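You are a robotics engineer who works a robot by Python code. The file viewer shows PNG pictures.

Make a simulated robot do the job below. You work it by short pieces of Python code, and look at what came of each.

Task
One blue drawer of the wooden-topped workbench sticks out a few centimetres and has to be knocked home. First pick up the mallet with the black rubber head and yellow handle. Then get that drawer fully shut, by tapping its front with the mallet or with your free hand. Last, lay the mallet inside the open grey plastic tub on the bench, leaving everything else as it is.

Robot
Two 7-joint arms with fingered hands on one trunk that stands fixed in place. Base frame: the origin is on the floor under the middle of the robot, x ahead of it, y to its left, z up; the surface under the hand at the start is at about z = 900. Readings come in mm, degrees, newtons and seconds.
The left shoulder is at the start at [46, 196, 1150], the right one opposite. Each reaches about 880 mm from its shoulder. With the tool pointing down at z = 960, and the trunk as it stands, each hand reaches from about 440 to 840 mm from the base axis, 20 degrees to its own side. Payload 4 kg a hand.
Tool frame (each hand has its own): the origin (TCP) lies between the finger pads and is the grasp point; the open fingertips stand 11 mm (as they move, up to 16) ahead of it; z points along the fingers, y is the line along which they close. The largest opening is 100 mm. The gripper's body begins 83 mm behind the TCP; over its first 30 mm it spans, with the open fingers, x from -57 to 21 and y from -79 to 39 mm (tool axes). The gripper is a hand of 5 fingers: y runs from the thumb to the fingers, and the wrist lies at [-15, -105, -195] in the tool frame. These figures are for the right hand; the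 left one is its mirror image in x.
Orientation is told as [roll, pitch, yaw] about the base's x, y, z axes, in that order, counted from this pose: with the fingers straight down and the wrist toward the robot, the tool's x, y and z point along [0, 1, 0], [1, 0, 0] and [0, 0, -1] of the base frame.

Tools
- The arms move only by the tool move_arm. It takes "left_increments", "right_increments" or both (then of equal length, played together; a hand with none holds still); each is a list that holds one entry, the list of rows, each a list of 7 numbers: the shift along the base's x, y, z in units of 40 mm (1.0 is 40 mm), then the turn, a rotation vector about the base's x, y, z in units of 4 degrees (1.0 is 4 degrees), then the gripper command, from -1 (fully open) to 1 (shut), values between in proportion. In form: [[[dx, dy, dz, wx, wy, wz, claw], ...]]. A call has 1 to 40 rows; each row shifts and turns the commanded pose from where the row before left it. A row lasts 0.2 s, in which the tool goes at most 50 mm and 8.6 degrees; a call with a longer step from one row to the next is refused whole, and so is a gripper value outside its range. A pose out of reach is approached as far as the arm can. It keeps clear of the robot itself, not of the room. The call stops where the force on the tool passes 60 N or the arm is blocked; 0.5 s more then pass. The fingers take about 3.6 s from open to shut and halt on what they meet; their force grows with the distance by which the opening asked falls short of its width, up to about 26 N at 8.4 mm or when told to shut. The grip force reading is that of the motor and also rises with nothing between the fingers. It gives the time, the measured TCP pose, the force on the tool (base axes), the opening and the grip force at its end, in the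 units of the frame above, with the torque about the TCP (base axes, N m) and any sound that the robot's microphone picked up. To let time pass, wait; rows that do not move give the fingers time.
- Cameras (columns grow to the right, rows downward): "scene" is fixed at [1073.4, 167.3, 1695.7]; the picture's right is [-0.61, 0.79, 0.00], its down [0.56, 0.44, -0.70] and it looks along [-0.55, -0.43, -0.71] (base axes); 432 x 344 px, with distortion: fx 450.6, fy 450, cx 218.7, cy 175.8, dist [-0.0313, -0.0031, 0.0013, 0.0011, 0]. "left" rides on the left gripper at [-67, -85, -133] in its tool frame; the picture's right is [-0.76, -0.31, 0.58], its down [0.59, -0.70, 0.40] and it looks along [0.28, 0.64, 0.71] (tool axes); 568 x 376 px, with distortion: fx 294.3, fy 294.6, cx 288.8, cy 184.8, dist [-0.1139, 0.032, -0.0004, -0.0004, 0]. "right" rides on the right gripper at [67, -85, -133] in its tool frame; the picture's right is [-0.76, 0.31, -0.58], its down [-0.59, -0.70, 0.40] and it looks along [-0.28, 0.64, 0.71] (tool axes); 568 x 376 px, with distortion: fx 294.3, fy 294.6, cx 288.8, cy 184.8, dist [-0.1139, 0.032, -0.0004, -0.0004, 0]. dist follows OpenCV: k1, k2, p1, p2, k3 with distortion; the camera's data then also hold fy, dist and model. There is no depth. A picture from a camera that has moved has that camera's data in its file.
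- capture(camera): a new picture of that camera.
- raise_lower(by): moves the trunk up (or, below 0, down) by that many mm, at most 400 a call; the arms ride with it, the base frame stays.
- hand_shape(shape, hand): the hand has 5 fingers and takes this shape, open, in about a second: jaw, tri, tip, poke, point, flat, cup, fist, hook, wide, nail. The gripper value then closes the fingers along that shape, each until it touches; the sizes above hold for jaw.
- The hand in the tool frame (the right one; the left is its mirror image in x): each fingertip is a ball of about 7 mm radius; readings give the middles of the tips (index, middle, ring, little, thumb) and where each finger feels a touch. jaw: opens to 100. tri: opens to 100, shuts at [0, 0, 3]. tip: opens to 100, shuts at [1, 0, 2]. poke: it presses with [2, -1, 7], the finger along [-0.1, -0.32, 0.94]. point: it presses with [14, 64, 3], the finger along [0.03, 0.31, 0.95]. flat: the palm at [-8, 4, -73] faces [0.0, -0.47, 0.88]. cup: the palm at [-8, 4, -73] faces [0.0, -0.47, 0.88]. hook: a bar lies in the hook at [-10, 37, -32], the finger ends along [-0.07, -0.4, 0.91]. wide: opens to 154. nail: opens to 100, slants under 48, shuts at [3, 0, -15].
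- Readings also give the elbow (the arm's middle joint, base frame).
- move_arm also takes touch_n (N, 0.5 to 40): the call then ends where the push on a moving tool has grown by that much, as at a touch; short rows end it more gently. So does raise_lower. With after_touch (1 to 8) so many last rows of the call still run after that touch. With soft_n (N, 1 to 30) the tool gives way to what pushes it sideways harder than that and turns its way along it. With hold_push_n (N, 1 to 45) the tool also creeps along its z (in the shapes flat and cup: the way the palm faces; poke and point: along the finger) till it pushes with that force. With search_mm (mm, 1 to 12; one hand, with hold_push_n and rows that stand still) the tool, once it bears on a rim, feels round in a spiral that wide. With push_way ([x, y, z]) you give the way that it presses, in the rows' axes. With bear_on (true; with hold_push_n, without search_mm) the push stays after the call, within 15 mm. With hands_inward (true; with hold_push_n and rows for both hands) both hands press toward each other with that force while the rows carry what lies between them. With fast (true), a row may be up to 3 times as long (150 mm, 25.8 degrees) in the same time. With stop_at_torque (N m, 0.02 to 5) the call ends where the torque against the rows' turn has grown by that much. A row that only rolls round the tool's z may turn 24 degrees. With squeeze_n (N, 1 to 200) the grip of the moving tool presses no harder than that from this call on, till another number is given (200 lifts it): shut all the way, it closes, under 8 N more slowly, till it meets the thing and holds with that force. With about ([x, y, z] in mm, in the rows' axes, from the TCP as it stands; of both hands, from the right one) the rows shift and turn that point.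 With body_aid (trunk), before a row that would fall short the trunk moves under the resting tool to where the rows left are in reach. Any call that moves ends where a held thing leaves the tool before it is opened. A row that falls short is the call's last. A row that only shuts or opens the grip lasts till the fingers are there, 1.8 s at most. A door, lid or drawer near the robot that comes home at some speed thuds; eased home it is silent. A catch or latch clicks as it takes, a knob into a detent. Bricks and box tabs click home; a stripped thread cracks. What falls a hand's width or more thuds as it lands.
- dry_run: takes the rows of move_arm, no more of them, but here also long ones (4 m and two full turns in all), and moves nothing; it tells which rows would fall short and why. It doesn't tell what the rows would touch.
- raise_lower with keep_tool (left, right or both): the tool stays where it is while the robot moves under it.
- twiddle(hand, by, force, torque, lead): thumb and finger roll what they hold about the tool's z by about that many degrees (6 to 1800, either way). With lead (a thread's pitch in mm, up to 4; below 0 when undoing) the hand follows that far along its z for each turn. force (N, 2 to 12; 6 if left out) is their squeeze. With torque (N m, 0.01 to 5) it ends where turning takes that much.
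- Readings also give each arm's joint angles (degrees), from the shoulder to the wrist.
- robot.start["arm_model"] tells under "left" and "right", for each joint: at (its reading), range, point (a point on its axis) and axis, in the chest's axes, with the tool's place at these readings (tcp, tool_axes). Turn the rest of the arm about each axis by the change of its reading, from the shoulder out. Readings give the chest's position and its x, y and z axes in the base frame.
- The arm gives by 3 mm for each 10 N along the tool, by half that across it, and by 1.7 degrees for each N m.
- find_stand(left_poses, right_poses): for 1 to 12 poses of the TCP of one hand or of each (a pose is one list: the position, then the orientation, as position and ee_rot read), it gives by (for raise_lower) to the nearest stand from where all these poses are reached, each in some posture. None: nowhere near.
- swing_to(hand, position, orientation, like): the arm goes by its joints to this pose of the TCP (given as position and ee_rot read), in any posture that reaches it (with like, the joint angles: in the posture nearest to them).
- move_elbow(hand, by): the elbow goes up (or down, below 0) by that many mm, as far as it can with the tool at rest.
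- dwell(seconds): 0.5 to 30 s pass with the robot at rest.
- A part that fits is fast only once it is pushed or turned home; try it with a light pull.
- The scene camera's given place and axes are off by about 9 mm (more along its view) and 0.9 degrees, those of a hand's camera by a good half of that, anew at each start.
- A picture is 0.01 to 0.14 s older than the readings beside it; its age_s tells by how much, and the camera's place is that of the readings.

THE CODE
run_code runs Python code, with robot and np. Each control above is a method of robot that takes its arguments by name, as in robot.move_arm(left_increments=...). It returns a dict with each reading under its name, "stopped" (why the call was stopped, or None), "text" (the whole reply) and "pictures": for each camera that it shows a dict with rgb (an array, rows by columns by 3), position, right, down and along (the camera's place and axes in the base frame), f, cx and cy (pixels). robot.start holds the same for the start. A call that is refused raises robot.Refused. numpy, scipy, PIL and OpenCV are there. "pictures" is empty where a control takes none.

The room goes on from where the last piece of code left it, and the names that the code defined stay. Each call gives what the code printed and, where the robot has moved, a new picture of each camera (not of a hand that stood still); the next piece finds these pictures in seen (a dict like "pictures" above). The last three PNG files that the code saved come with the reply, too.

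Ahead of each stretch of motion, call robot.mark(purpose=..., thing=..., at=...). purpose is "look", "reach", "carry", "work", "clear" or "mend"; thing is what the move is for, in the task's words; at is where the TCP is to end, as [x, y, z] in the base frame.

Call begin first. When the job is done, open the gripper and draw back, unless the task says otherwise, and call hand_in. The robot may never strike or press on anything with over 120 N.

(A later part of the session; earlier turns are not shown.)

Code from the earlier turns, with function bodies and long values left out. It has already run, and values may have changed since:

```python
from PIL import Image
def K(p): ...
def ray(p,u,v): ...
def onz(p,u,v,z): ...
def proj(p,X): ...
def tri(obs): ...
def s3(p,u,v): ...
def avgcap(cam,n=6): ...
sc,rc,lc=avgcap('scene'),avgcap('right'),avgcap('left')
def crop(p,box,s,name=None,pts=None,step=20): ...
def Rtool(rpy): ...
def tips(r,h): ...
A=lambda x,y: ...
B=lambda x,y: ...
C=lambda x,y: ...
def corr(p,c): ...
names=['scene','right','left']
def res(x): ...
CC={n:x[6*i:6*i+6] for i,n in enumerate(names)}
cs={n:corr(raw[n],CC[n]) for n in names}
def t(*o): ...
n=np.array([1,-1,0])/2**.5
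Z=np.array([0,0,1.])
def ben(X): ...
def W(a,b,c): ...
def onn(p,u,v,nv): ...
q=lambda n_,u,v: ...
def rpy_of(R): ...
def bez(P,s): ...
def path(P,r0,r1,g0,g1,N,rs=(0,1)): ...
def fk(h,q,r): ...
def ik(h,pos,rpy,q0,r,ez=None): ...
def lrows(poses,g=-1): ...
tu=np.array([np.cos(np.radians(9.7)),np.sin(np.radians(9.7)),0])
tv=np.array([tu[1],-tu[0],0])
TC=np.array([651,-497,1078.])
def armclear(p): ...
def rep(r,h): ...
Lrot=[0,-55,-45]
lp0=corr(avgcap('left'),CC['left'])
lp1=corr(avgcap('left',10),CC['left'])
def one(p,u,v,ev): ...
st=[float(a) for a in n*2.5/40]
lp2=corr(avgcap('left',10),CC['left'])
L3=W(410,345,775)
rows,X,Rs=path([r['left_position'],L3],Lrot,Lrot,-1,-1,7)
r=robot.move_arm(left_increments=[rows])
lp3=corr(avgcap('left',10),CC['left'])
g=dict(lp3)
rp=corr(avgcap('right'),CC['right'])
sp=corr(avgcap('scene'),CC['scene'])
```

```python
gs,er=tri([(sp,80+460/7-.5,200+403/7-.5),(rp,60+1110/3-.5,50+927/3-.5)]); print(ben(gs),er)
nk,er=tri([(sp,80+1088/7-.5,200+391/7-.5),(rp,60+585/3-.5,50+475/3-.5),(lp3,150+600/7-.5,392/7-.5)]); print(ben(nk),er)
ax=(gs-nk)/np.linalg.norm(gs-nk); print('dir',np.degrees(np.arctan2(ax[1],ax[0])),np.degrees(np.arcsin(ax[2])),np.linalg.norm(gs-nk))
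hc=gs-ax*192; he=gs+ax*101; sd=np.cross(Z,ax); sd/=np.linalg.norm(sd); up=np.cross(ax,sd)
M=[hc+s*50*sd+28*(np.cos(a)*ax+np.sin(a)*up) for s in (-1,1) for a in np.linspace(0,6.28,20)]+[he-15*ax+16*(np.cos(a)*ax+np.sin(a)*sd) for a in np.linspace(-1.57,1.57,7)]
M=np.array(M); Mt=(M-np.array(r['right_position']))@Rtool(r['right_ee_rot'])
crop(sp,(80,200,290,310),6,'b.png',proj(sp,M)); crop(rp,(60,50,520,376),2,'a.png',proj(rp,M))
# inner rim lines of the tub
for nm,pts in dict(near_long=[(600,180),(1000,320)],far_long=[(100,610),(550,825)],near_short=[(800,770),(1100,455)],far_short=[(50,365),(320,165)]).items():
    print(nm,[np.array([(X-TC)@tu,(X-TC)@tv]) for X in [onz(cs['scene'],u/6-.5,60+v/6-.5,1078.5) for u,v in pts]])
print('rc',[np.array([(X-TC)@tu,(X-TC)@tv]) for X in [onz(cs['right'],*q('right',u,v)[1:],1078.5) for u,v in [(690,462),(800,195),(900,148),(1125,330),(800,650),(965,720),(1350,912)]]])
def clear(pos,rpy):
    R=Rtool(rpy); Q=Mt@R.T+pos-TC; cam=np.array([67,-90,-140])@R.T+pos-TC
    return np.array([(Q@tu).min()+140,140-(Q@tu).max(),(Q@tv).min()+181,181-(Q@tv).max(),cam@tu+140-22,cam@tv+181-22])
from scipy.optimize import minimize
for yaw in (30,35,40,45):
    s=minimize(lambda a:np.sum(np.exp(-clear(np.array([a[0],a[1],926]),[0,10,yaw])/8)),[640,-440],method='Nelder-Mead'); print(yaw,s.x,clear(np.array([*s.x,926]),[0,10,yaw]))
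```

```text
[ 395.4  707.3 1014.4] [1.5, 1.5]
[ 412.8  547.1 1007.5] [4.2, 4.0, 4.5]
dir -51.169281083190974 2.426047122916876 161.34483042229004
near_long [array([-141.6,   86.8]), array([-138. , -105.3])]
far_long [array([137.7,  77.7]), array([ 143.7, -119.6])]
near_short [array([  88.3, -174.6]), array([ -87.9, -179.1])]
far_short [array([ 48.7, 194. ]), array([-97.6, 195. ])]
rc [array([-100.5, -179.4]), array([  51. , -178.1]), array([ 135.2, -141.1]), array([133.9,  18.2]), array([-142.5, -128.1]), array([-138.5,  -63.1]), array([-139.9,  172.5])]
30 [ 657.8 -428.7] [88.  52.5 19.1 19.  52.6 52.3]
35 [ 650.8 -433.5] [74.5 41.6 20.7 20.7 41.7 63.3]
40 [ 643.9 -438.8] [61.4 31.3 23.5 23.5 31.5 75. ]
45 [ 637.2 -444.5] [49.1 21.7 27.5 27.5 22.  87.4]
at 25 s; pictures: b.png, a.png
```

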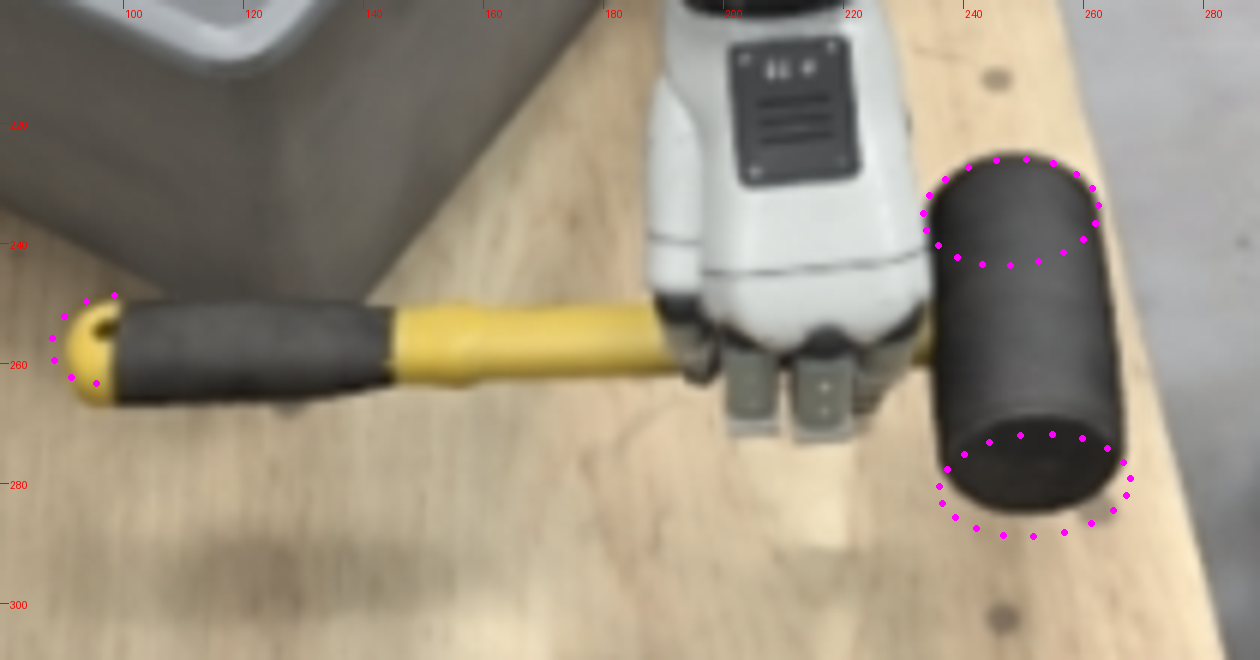

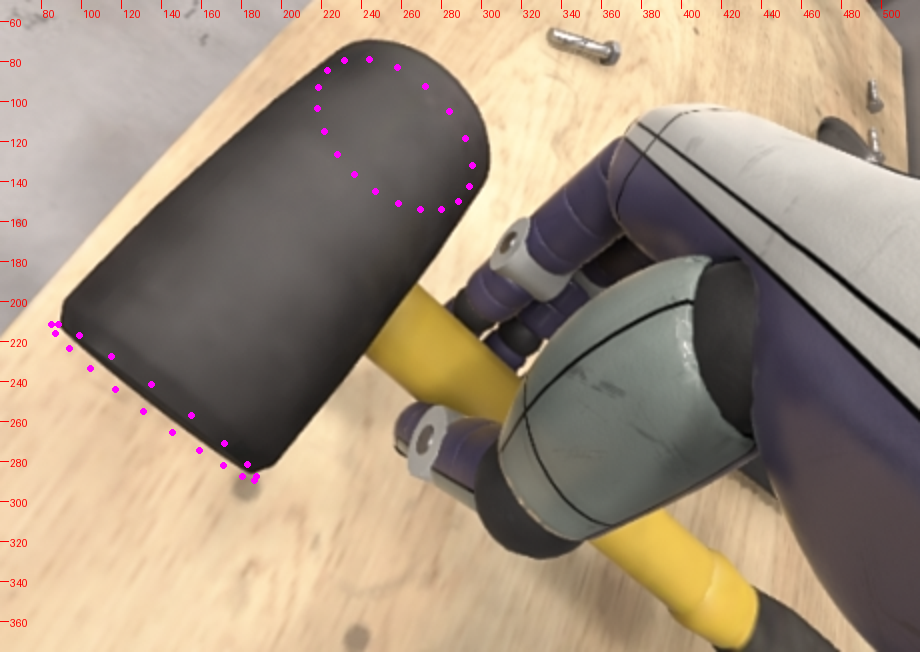

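```python
Pl=np.array([643,-446,926.]); Prot=[3,10,41]
robot.mark(purpose='carry',thing='mallet',at=[float(a) for a in Pl])
r=robot.raise_lower(by=135); print(r['stopped'],r['right_position'],r['right_ee_rot'],r['right_ft_force'],r['chest position'],r['left_position'])
over=np.array([643,-446,1130.]); p0=np.array(r['right_position'])
rows,X,Rs=path([p0,[680,-230,1158],[648,-420,1160],over],r['right_ee_rot'],Prot,1,1,14)
d=robot.dry_run(right_increments=[rows+lrows([[*over,*Prot],[*Pl,*Prot]],1)]); print(d['text'])
if r['stopped'] is None and p0[2]>1135 and 'every row is in reach' in d['text']:
    r=robot.move_arm(right_increments=[rows]); rep(r,'right')
```

```text
None [696.6, -116.8, 1146.3] [-0.1, 10.2, 44.8] [-0.4, -0.9, -3.3] [8.7, -0.2, 1285.5] [535.0, 45.0, 910.0]
right hand would fall short: row 15 (row 15: the arm is stretched; short by 51.0 mm and 0.0 degrees; the last pose is in reach with the trunk moved by -50.0 mm; with body_aid the robot looks for a place from which the rows are in reach)
right fingertips at the last pose, as now bent (base frame): [[650.0, -431.0, 920.0], [659.0, -446.0, 920.0], [672.0, -456.0, 923.0], [679.0, -472.0, 935.0], [631.0, -455.0, 927.0]]
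at 28 s; pictures: scene, right, left
```

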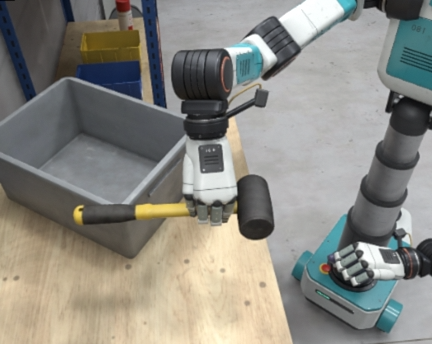

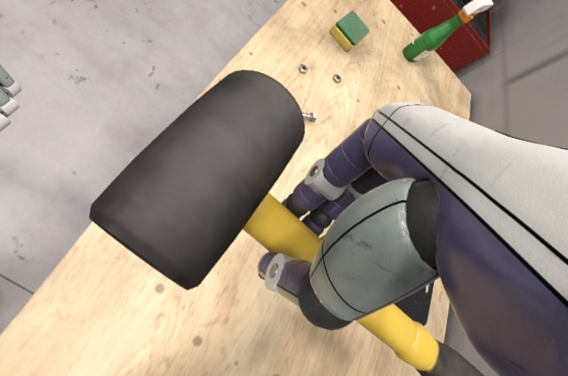

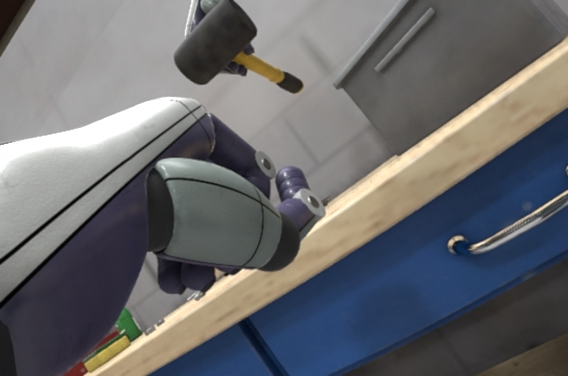

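```python
print(r['chest axes'],r['right_joint angles'],r['right_elbow'])
for rot in ([3,10,41],[0,10,41],[0,7,41],[0,5,41]):
    d=robot.dry_run(right_increments=[lrows([[*p0,*r['right_ee_rot']],[*over,*rot],[*(Pl-[0,0,6]),*rot]],1)]); print(rot,d['text'].split('\n')[0][:110],clear(Pl,rot))
for dz,dx in ((0,0),(-50,7),(-60,8)):
    rr=dict(r); rr['chest position']=np.array(r['chest position'])+[dx,0,dz]
    q_,p,er=ik('right',Pl,Prot,np.array(r['right_joint angles']),rr); print(dz,q_,p[3],p[5],round(er,1),armclear(p))
cams=[corr(avgcap(k,4),CC[k]) for k in names]
# silhouette fit of the head
from scipy import ndimage as ndi
hcw=Rtool(r['right_ee_rot'])@Mt[:40].mean(0)+p0
ims=[]
for c in cams:
    u,v=proj(c,hcw)[0]; print(u,v)
crop(cams[2],(160,0,320,110),7,'c.png'); crop(cams[0],(60,160,290,250),6,'b.png')
```

```text
[[0.9996, -0.0001, -0.0267], [0.0001, 1.0, -0.0001], [0.0267, 0.0001, 0.9996]] [80.3, 10.3, -33.7, 44.7, 51.5, -91.1, -25.4] [366.0, -238.8, 1243.9]
[3, 10, 41] right hand would fall short: row 2 (row 2: the arm is stretched; short by 62.0 mm and 0.0 degrees; the last po [58.8 31.7 30.3 17.3 33.3 89.6]
[0, 10, 41] right hand would fall short: row 2 (row 2: the arm is stretched; short by 11.0 mm and 0.0 degrees; the last po [58.3 29.9 30.3 18.1 28.9 83.5]
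[0, 7, 41] every row is in reach [58.5 30.2 30.3 18.  22.1 87.7]
[0, 5, 41] every row is in reach [58.6 30.3 30.2 17.9 17.7 90.4]
0 [ 71.6  29.7 -22.4  10.6  58.  -73.2 -71.1] [ 323.2 -356.5 1208.2] [ 595.8 -504.4 1137.1] 10.2 83.77440004661294
-50 [ 71.3  33.1 -24.9  20.7  60.1 -80.7 -64.5] [ 321.1 -372.8 1159.5] [ 606.8 -510.8 1135.2] 0.0 66.93848730101517
-60 [ 70.3  34.1 -24.7  24.5  60.2 -82.4 -62.4] [ 317.8 -378.1 1146. ] [ 606.8 -510.8 1135.2] 0.0 61.64160277316379
252.948476174729 209.2083904086981
205.35166177858056 179.79525108051695
220.47641673341775 46.91881495689401
at 28 s; pictures: scene, c.png, b.png
```

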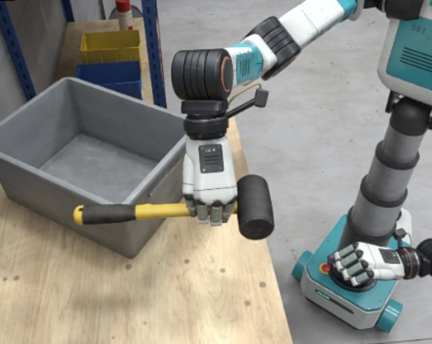

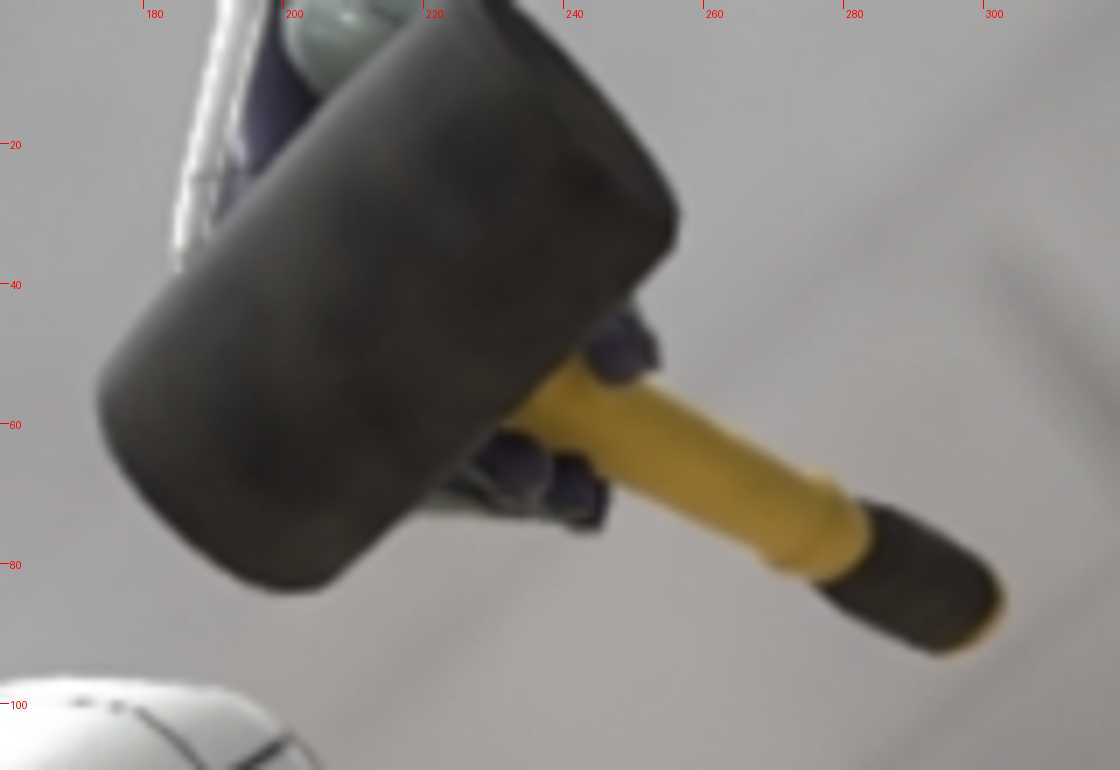

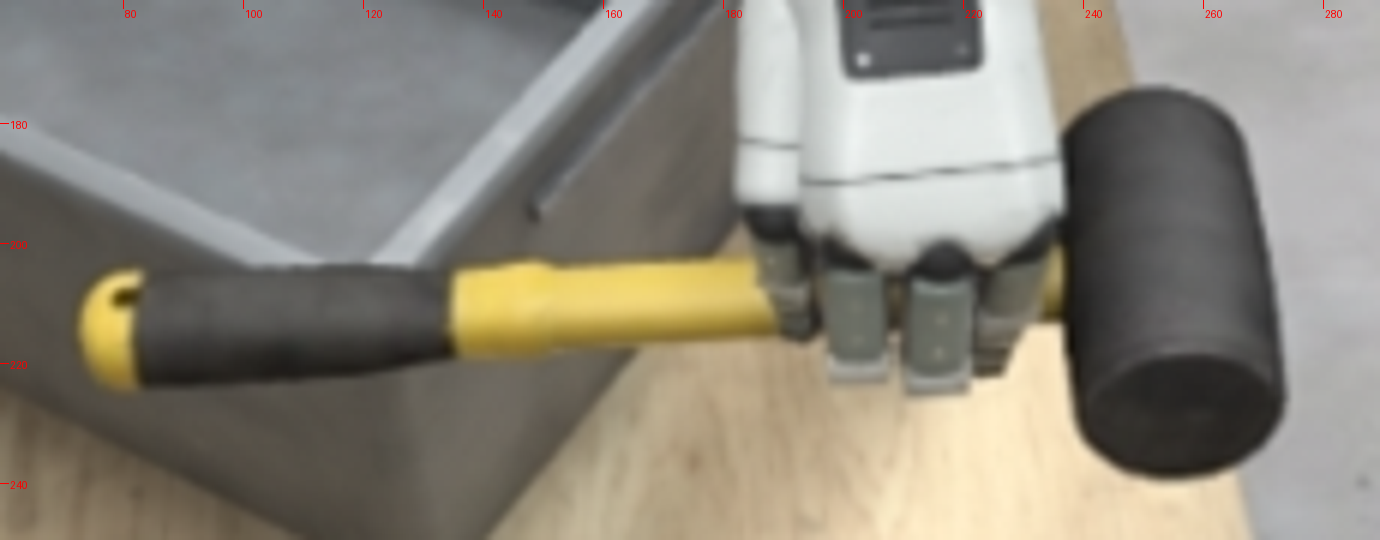

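```python
ge,er=tri([(cams[0],60+137/6-.5,160+329/6-.5),(cams[2],160+958/7-.5,608/7-.5)]); print(ben(ge),er)
h_,er=tri([(cams[0],60+1170/6-.5,160+281/6-.5),(cams[2],160+393/7-.5,295/7-.5)]); print(ben(h_),er)
ax=(ge-h_)/np.linalg.norm(ge-h_); print(np.degrees(np.arctan2(ax[1],ax[0])),np.degrees(np.arcsin(ax[2])),np.linalg.norm(ge-h_))
Prot=[2,10,40]
rows,X,Rs=path([p0,[680,-230,1158],[648,-420,1160],over],r['right_ee_rot'],Prot,1,1,14)
r=robot.move_arm(right_increments=[rows]); rep(r,'right')
cams=[corr(avgcap(k,4),CC[k]) for k in names]
crop(cams[0],(0,0,260,270),5,'a.png'); crop(cams[1],(0,0,568,376),2,'b.png',proj(cams[1],[TC+a*tu+b*tv for a,b in [(-140,-178),(-70,-178),(0,-178),(70,-178),(138,-178),(138,-100),(138,0)]])); crop(cams[2],(200,0,568,200),4,'c.png')
```

```text
[ 390.7  793.5 1138.7] [1.4, 1.4]
[ 416.4  516.4 1149.1] [0.4, 0.4]
-50.30966146163675 -2.129715375714105 278.4482609103607
stopped None
clock: 30.9
right_position: [641.6, -447.7, 1130.7]
right_ee_rot: [1.7, 10.1, 39.7]
right_ft_force: [0.3, -0.8, -5.0]
right_moment: [-0.06, -0.06, 0.03]
right_grip_width: 10.4
right_finger_force: 25.9
right_shape: jaw
right_fingertips: [[6.6, 15.8, 3.7], [-11.2, 12.6, 3.6], [-26.8, 14.5, 0.3], [-43.6, 8.2, -11.7], [1.1, -15.4, 3.1]]
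right_touch: [[6.6, 12.8, -3.6], [-10.6, 9.4, 2.4], [-26.3, 10.3, -2.5], [-42.5, 7.2, -7.7], [-0.1, -10.5, 0.8]]
right_joint angles: [83.0, 35.0, -25.4, 28.4, 55.7, -94.4, -55.1]
right_elbow: [317.9, -380.0, 1271.6]
right joints allow a turn about the tool's z of: [140.0, 0.0]
trunk travel left (down, up): [-483.0, 264.0]
chest position: [8.3, -0.4, 1285.6]
chest axes: [[0.9997, -0.0001, -0.0263], [0.0001, 1.0, 0.0001], [0.0263, -0.0001, 0.9997]]
at 31 s; pictures: scene, right, a.png, b.png, c.png
```

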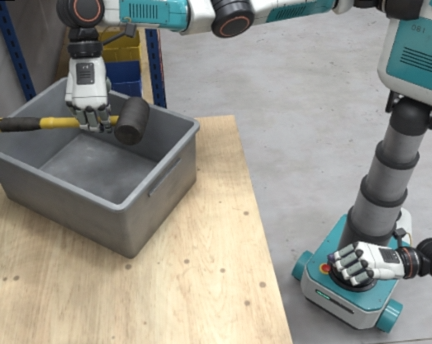

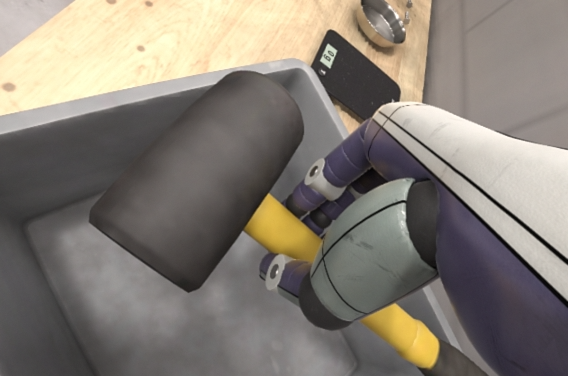

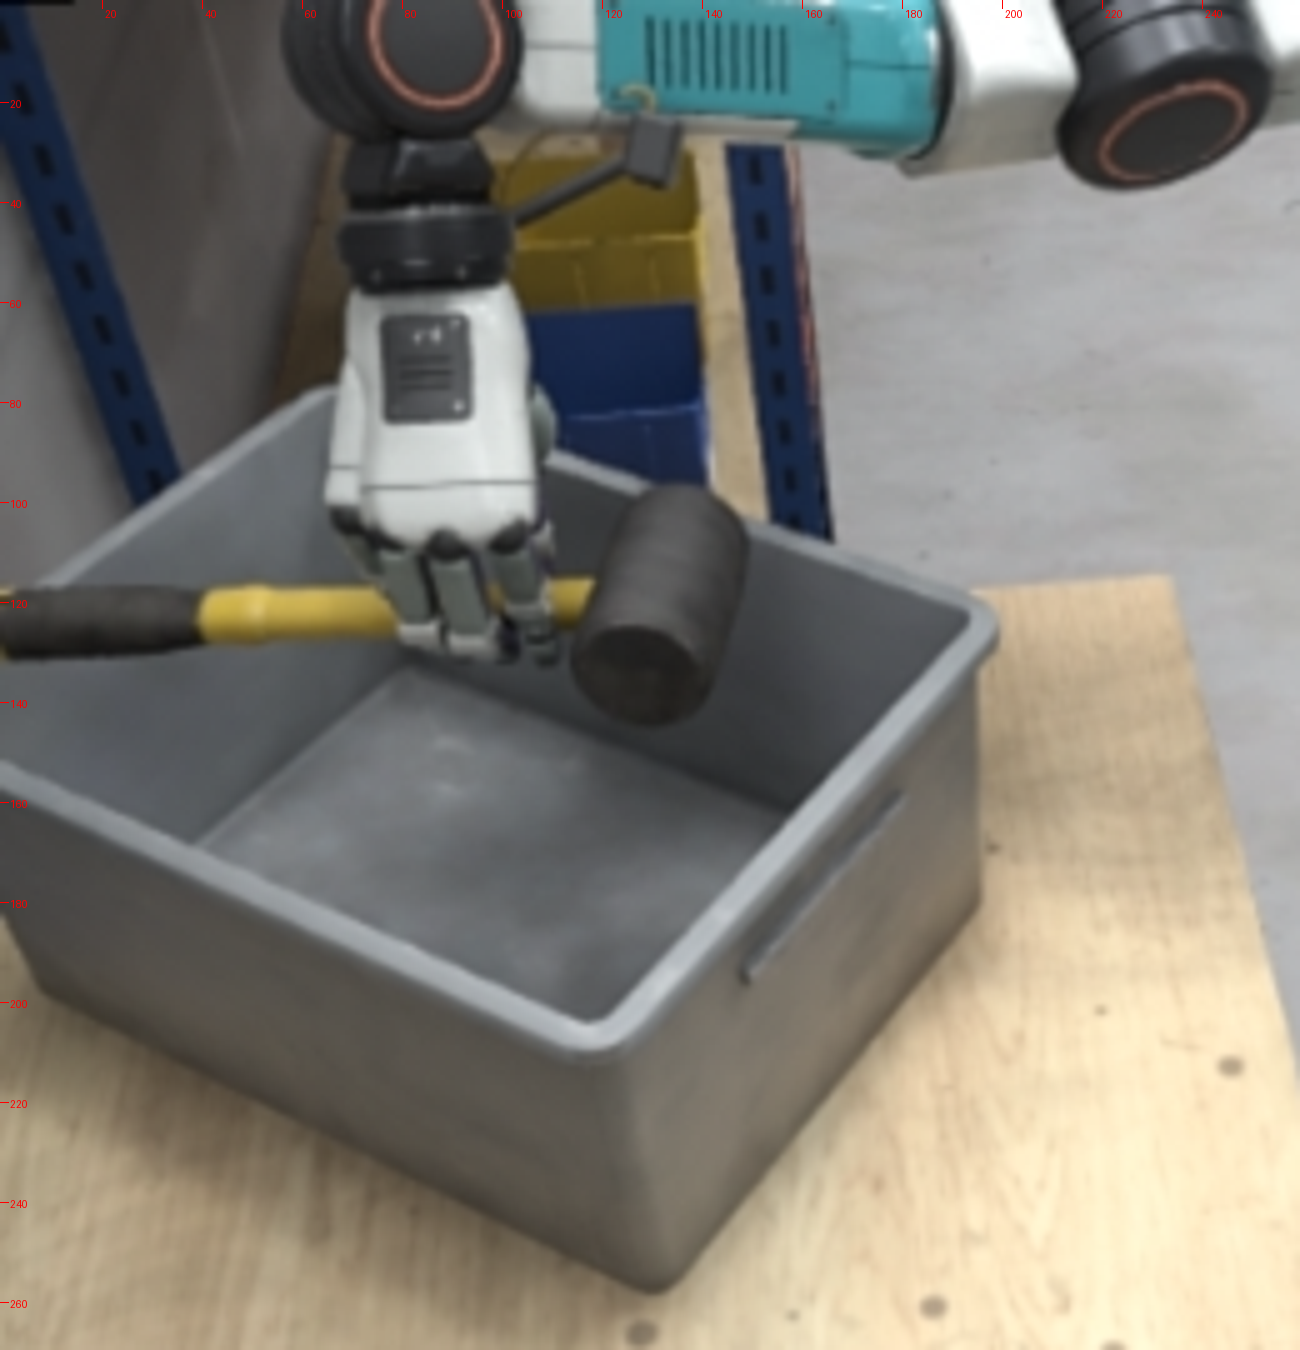

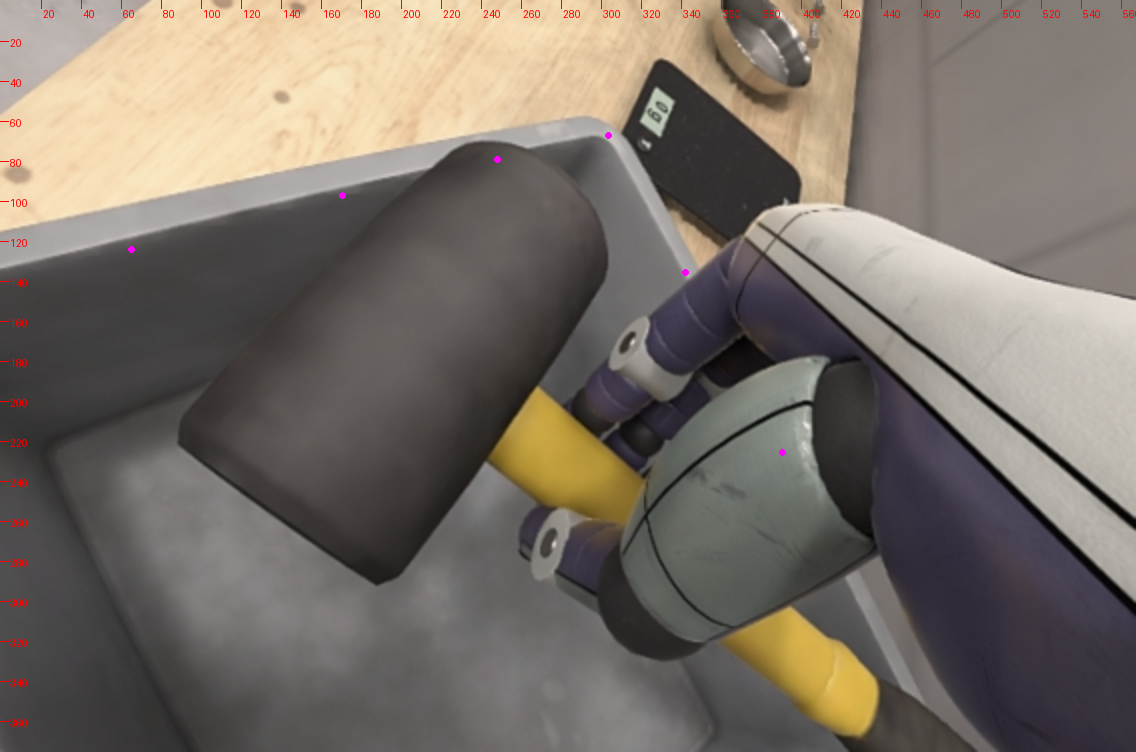

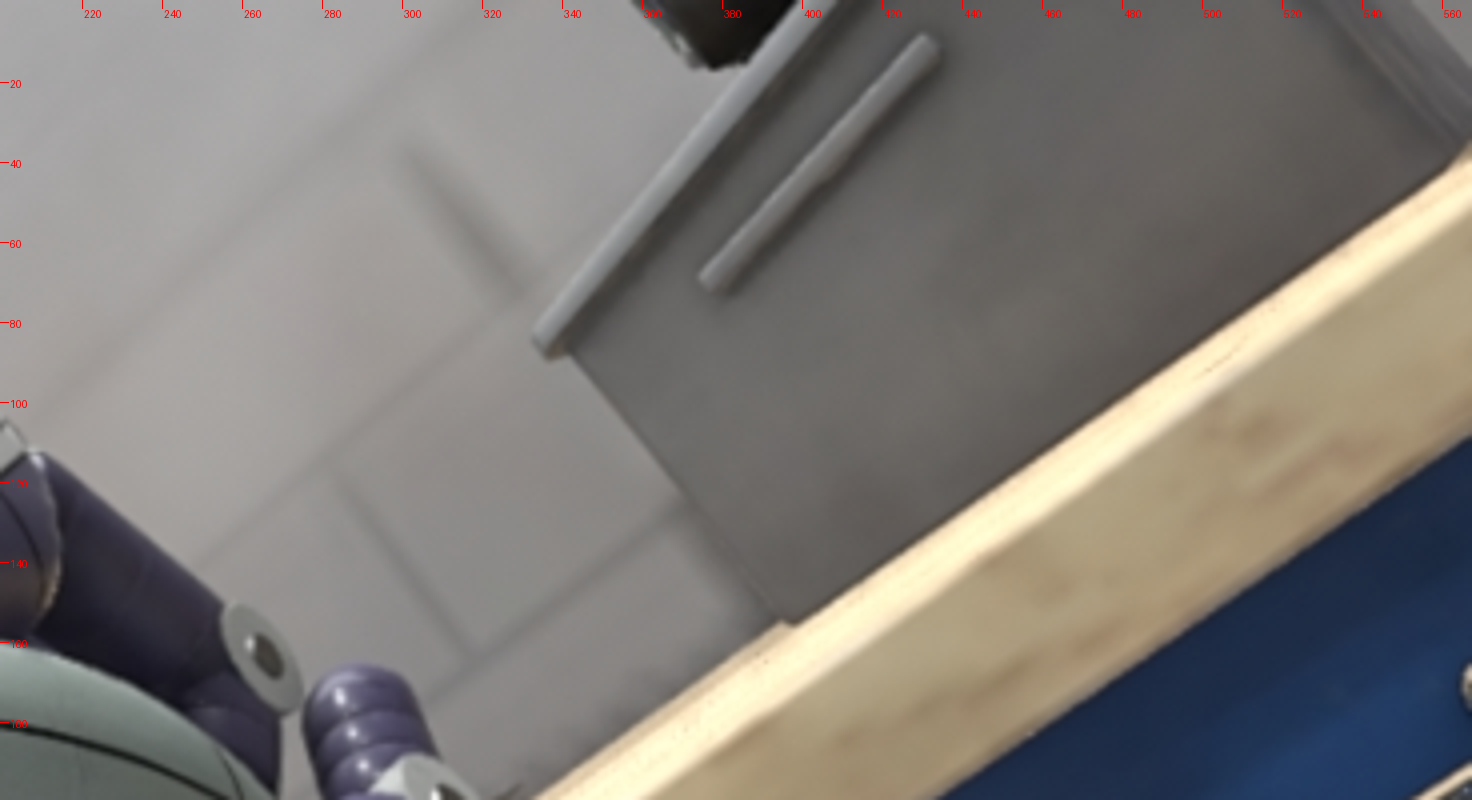

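```python
uv=lambda X:np.array([(X-TC)@tu,(X-TC)@tv,X[2]])
print('rim',[uv(onz(cams[1],u/2-.5,v/2-.5,1078.5)) for u,v in [(5,268),(350,190),(615,160),(675,280),(848,582),(910,690)]])
print('floor',[uv(onz(cams[1],u/2-.5,v/2-.5,904)) for u,v in [(48,450),(205,388),(185,748),(712,728),(680,668)]])
gs,er=tri([(cams[0],201/5-.5,616/5-.5),(cams[1],862/2-.5,712/2-.5)]); nk,er2=tri([(cams[0],586/5-.5,604/5-.5),(cams[1],512/2-.5,423/2-.5)])
ax=(gs-nk)/np.linalg.norm(gs-nk); print(uv(gs),uv(nk),er,er2,'end centre',uv(gs+86*ax),'head',uv(gs-192*ax),'cam',uv(cams[1]['position']))
```

```text
rim [array([-101.1, -181.7, 1078.5]), array([   3.2, -179. , 1078.5]), array([ 132.8, -164.5, 1078.5]), array([ 128.6,  -98.7, 1078.5]), array([ 136.5,   72.8, 1078.5]), array([ 141.3,  141.6, 1078.5])]
floor [array([-135.8, -174.9,  904. ]), array([ -57.1, -175.4,  904. ]), array([-141.7,  -10.6,  904. ]), array([127.5, 194.5, 904. ]), array([128.4, 141.6, 904. ])]
[  59.1   73.  1125. ] [ -10.3  -75.3 1134.9] [1.7, 1.7] [1.0, 1.0] end centre [  95.5  150.8 1119.8] head [ -22.1 -100.6 1136.6] cam [ -80.   -76.7 1273.4]
at 31 s; pictures: none, as the robot has not moved
```

```python
Pl=np.array([638.5,-446.5,925.])
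robot.mark(purpose='carry',thing='mallet',at=[float(a) for a in Pl])
r=robot.raise_lower(by=-40); print(r['stopped'],r['right_position'],r['right_ee_rot'],r['right_ft_force'])
low=Pl+[0,0,22]
rows,X,Rs=path([r['right_position'],low],r['right_ee_rot'],[1,9.5,40],1,1,10)
d=robot.dry_run(right_increments=[rows+[[0,0,-28/40,0,0,0,1]]]); print(d['text'])
q_,p,er=ik('right',Pl,[1,9.5,40],np.array(r['right_joint angles']),r); print(p[3],armclear(p))
if r['stopped'] is None and 'every row is in reach' in d['text'] and np.linalg.norm(r['right_ft_force'][:2])<3:
    r=robot.move_arm(right_increments=[rows]); ac=armclear(fk('right',r['right_joint angles'],r)[0]); print(r['stopped'],r['right_position'],r['right_ft_force'],r['right_elbow'],ac)
    if r['stopped'] is None and ac>72 and np.linalg.norm(np.array(r['right_ft_force'])-[0,0,-4.4])<3:
        r=robot.move_arm(right_increments=[[[0,0,-3/40,0,0,0,1]]*9],touch_n=4)
    rep(r,'right')
```

```text
None [642.4, -446.1, 1091.8] [2.1, 10.0, 39.6] [0.9, 0.1, -4.9]
every row is in reach
right fingertips at the last pose, as now bent (base frame): [[646.0, -432.0, 912.0], [655.0, -447.0, 912.0], [668.0, -457.0, 915.0], [675.0, -472.0, 928.0], [627.0, -455.0, 918.0]]
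[ 306.9 -372.6 1134.8] 56.65701074096051
None [639.0, -446.2, 945.9] [0.5, 0.5, -4.5] [307.0, -375.0, 1137.2] 70.13278603277978
stopped None
clock: 34.4
right_position: [639.0, -446.2, 945.9]
right_ee_rot: [1.0, 9.7, 40.1]
right_ft_force: [0.5, 0.5, -4.5]
right_moment: [-0.06, 0.01, 0.0]
right_grip_width: 8.5
right_finger_force: 26.0
right_shape: jaw
right_fingertips: [[6.0, 13.1, 2.7], [-10.6, 12.1, 4.1], [-26.8, 14.5, 0.3], [-42.5, 9.8, -13.2], [-1.2, -16.2, 3.0]]
right_touch: [[6.8, 10.1, -4.1], [-10.7, 7.6, 2.1], [-27.5, 10.7, -1.6], [-42.3, 7.6, -7.5], [-1.0, -11.9, 2.1]]
right_joint angles: [64.8, 32.1, -8.2, 34.1, 46.3, -86.2, -60.7]
right_elbow: [307.0, -375.0, 1137.2]
right joints allow a turn about the tool's z of: [140.0, 0.0]
trunk travel left (down, up): [-443.0, 304.0]
chest position: [12.6, -0.6, 1244.9]
chest axes: [[0.9992, -0.0001, -0.0399], [0.0001, 1.0, 0.0002], [0.0399, -0.0002, 0.9992]]
at 34 s; pictures: scene, right, left
```

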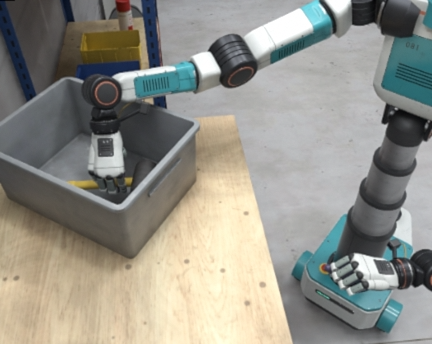

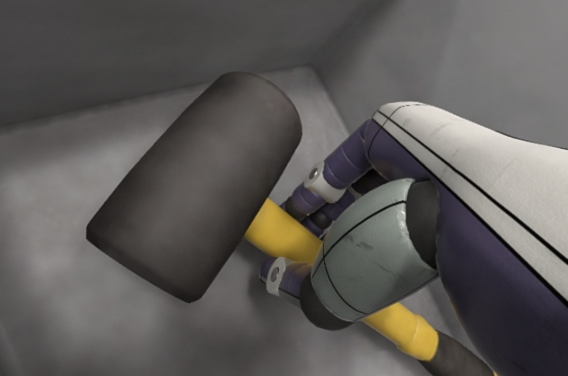

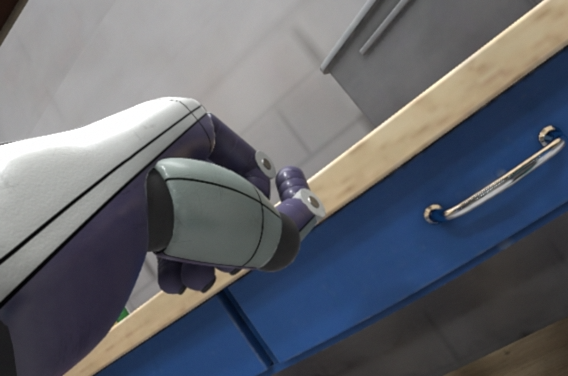

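```python
r=robot.move_arm(right_increments=[[[0,0,-3/40,0,0,0,1]]*9],touch_n=4); rep(r,'right'); print(armclear(fk('right',r['right_joint angles'],r)[0]))
```

```text
stopped stopped in row 9 (right hand): the force on the tool changed by as much as was asked; the commanded pose now lies on the row's line, as far along as the tool got
clock: 36.6
right_position: [639.3, -446.6, 928.0]
right_ee_rot: [1.0, 9.9, 40.1]
right_ft_force: [0.2, 0.1, -3.2]
right_moment: [-0.14, -0.02, 0.01]
right_grip_width: 9.5
right_finger_force: 26.1
right_shape: jaw
right_fingertips: [[6.2, 13.8, 4.4], [-11.2, 12.4, 2.8], [-26.8, 14.5, 0.3], [-42.9, 9.7, -11.0], [-0.2, -15.3, 2.6]]
right_touch: [[7.9, 12.6, -4.4], [-11.4, 9.0, 0.0], [-27.2, 8.9, -2.4], [-42.5, 7.2, -8.3], [0.0, -11.3, 1.9]]
right_joint angles: [64.6, 31.5, -8.2, 31.2, 46.2, -83.7, -62.5]
right_elbow: [303.9, -376.1, 1135.4]
right joints allow a turn about the tool's z of: [140.0, 0.0]
trunk travel left (down, up): [-443.0, 304.0]
chest position: [12.5, -0.6, 1244.9]
chest axes: [[0.9992, -0.0001, -0.0398], [0.0001, 1.0, 0.0002], [0.0398, -0.0002, 0.9992]]
stopped in row 9 (right hand): the force on the tool changed by as much as was asked; the commanded pose now lies on the row's line, as far along as the tool got
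58.0148614925207
at 37 s; pictures: scene, right
```

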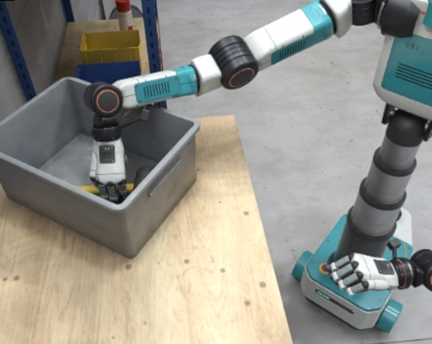

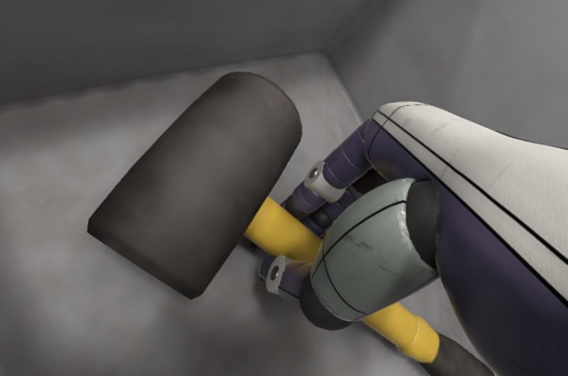

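```python
End=np.array([610,-425,1150.])
robot.mark(purpose='clear',thing='mallet',at=[float(a) for a in End])
r=robot.move_arm(right_increments=[[[0,0,-1/40,0,0,0,0.8],[0,0,-1/40,0,0,0,0.6],[0,0,0,0,0,0,-0.1]]]); rep(r,'right')
```

```text
stopped None
clock: 38.5
right_position: [639.2, -444.6, 925.0]
right_ee_rot: [0.9, 9.3, 40.0]
right_ft_force: [-0.7, -0.2, -0.1]
right_moment: [0.06, -0.01, -0.02]
right_grip_width: 56.8
right_finger_force: 0.0
right_shape: jaw
right_fingertips: [[5.9, 35.3, 3.6], [-10.9, 34.3, 3.7], [-27.4, 36.0, -0.2], [-43.0, 37.8, -12.8], [-1.1, -35.9, 2.3]]
right_joint angles: [64.2, 31.6, -7.9, 31.3, 46.5, -83.4, -62.9]
right_elbow: [304.5, -372.8, 1132.5]
right joints allow a turn about the tool's z of: [140.0, 0.0]
trunk travel left (down, up): [-443.0, 304.0]
chest position: [12.1, -0.4, 1244.9]
chest axes: [[0.9992, -0.0001, -0.0394], [0.0001, 1.0, 0.0], [0.0394, -0.0001, 0.9992]]
at 39 s; pictures: scene, right
```

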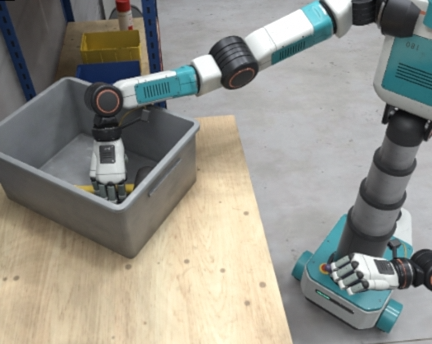

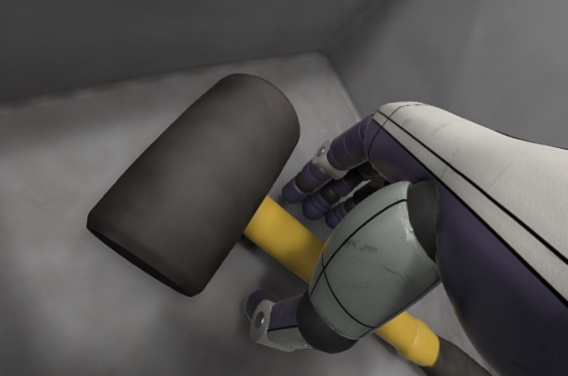

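```python
p0=np.array(r['right_position']); End=np.array([595,-425,1170.])
rows,X,Rs=path([p0,p0+[0,0,130],p0+[0,0,210],End],r['right_ee_rot'],[0,0,35],-0.1,-1,11,rs=(0.3,1))
d=robot.dry_run(right_increments=[rows]); print(d['text'])
if 'every row is in reach' in d['text']:
    robot.mark(purpose='clear',thing='mallet',at=[float(a) for a in End])
    r=robot.move_arm(right_increments=[rows]); rep(r,'right')
cams=[corr(avgcap(k,4),CC[k]) for k in names]
crop(cams[2],(0,0,568,376),2,'c.png')
Image.fromarray(np.hstack([sc['rgb'],cams[0]['rgb']])).resize((1728,688),Image.BICUBIC).save('a.png')
```

```text
every row is in reach
right fingertips at the last pose, as now bent (base frame): [[620.0, -401.0, 1166.0], [629.0, -416.0, 1167.0], [640.0, -429.0, 1170.0], [650.0, -440.0, 1183.0], [565.0, -447.0, 1168.0]]
stopped None
clock: 41.8
right_position: [593.8, -426.6, 1170.5]
right_ee_rot: [0.0, -0.1, 35.4]
right_ft_force: [-0.2, 0.3, -0.7]
right_moment: [0.0, -0.01, -0.01]
right_grip_width: 99.9
right_finger_force: 0.0
right_shape: jaw
right_fingertips: [[7.1, 55.4, 0.4], [-10.6, 57.1, 4.0], [-28.0, 58.3, 1.6], [-42.3, 54.3, -20.7], [0.2, -57.7, 2.9]]
right_joint angles: [68.0, 39.7, -3.1, 67.0, 56.0, -107.4, -36.4]
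right_elbow: [284.7, -413.3, 1164.7]
right joints allow a turn about the tool's z of: [170.0, -40.0]
trunk travel left (down, up): [-443.0, 304.0]
chest position: [12.1, -0.5, 1244.7]
chest axes: [[0.9992, -0.0001, -0.0395], [0.0001, 1.0, 0.0001], [0.0395, -0.0001, 0.9992]]
at 42 s; pictures: scene, right, c.png, a.png
```

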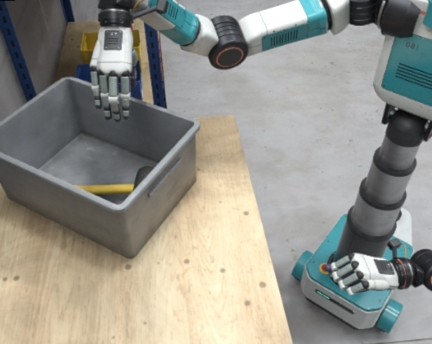

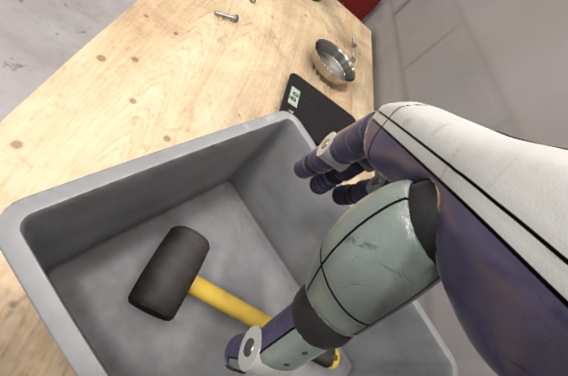

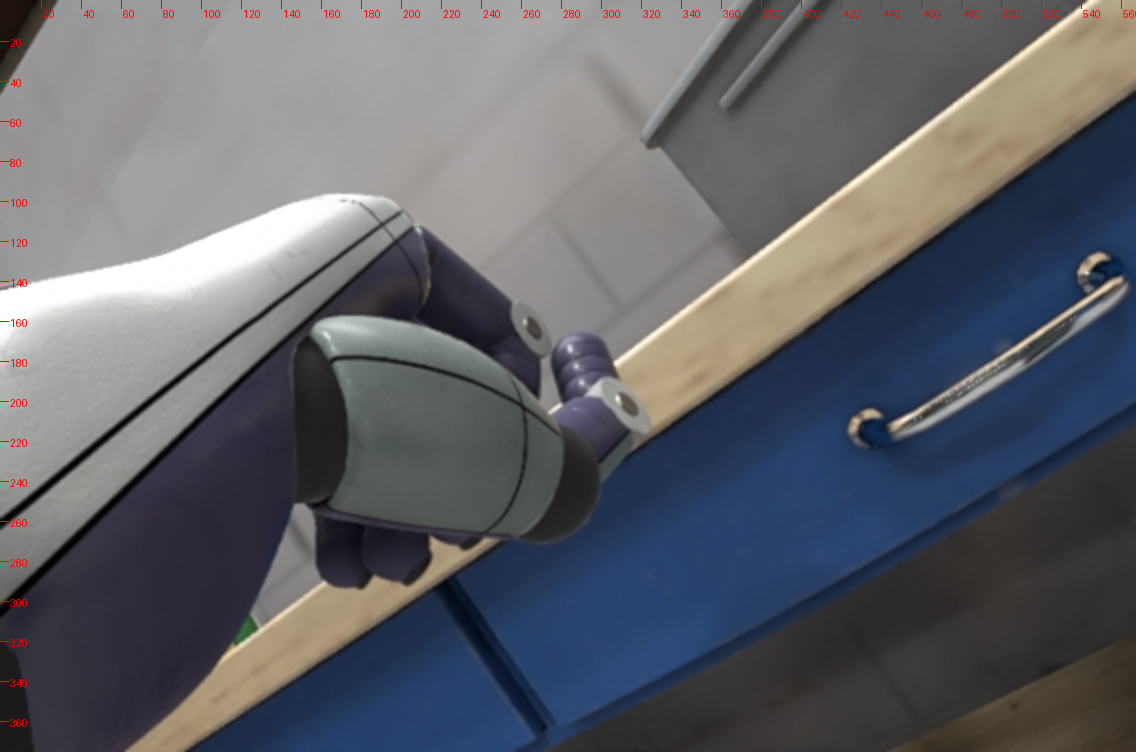

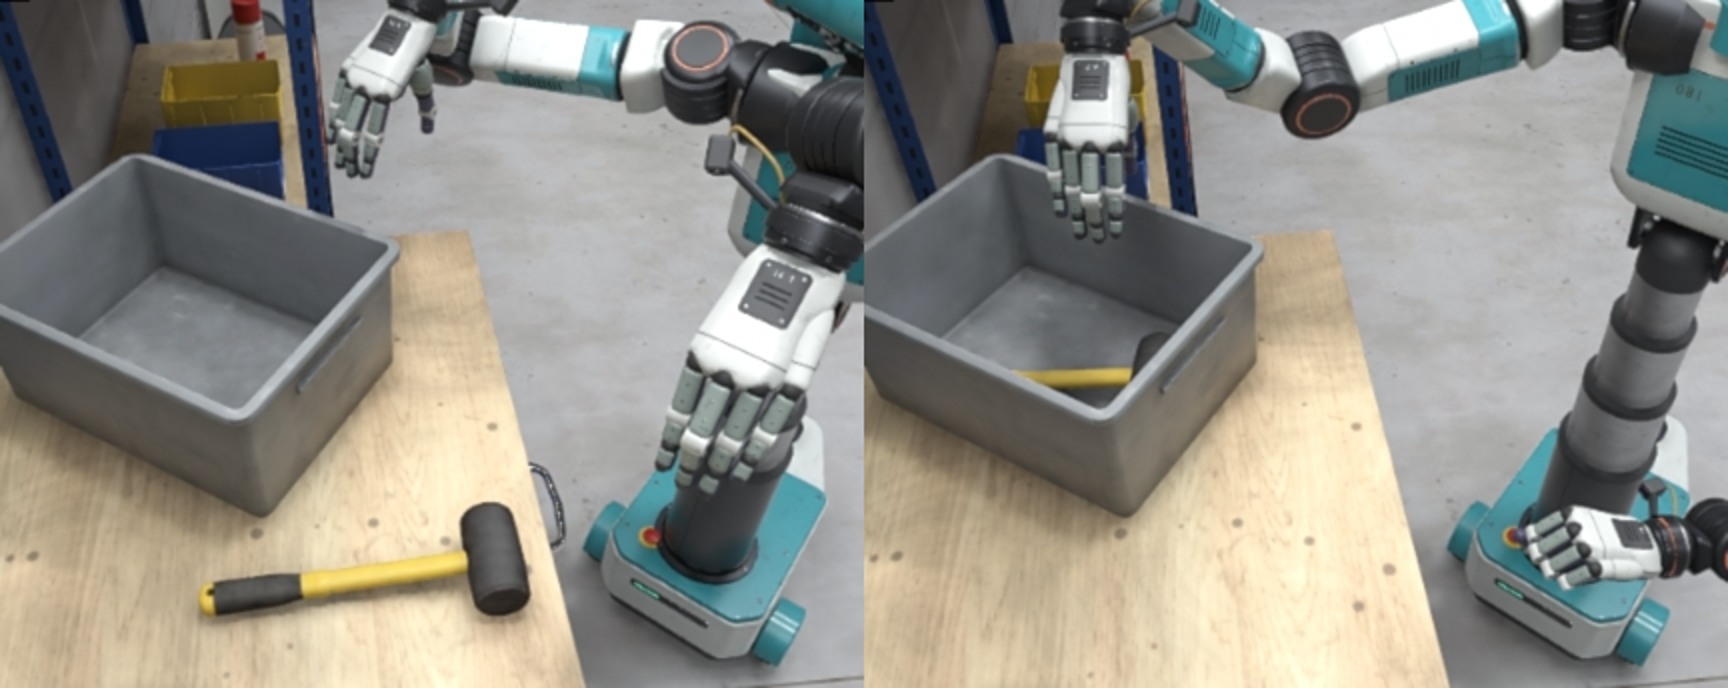

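```python
robot.mark(purpose='clear',thing='blue drawer',at=[float(a) for a in r['left_position']])
r=robot.hand_shape(shape='jaw',hand='left'); print(r['stopped'],r['left_grip_width'],r['left_ft_force'],r['right_grip_width'],r['right_ft_force'])
```

```text
None 89.8 [0.1, 0.2, 0.2] 99.9 [-0.3, -0.5, -0.2]
at 43 s; pictures: scene, left
```

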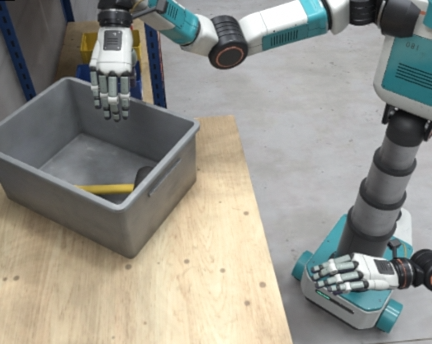

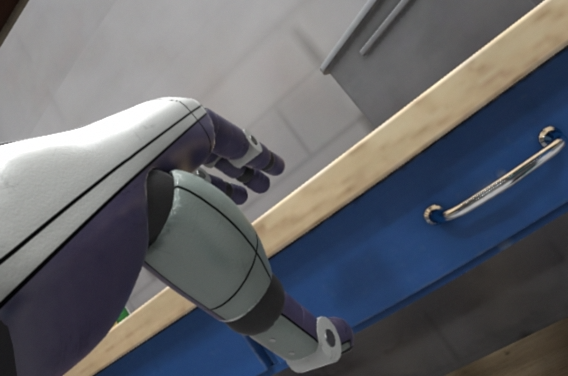

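Request:
hand_in()

```text
Handed in.
```

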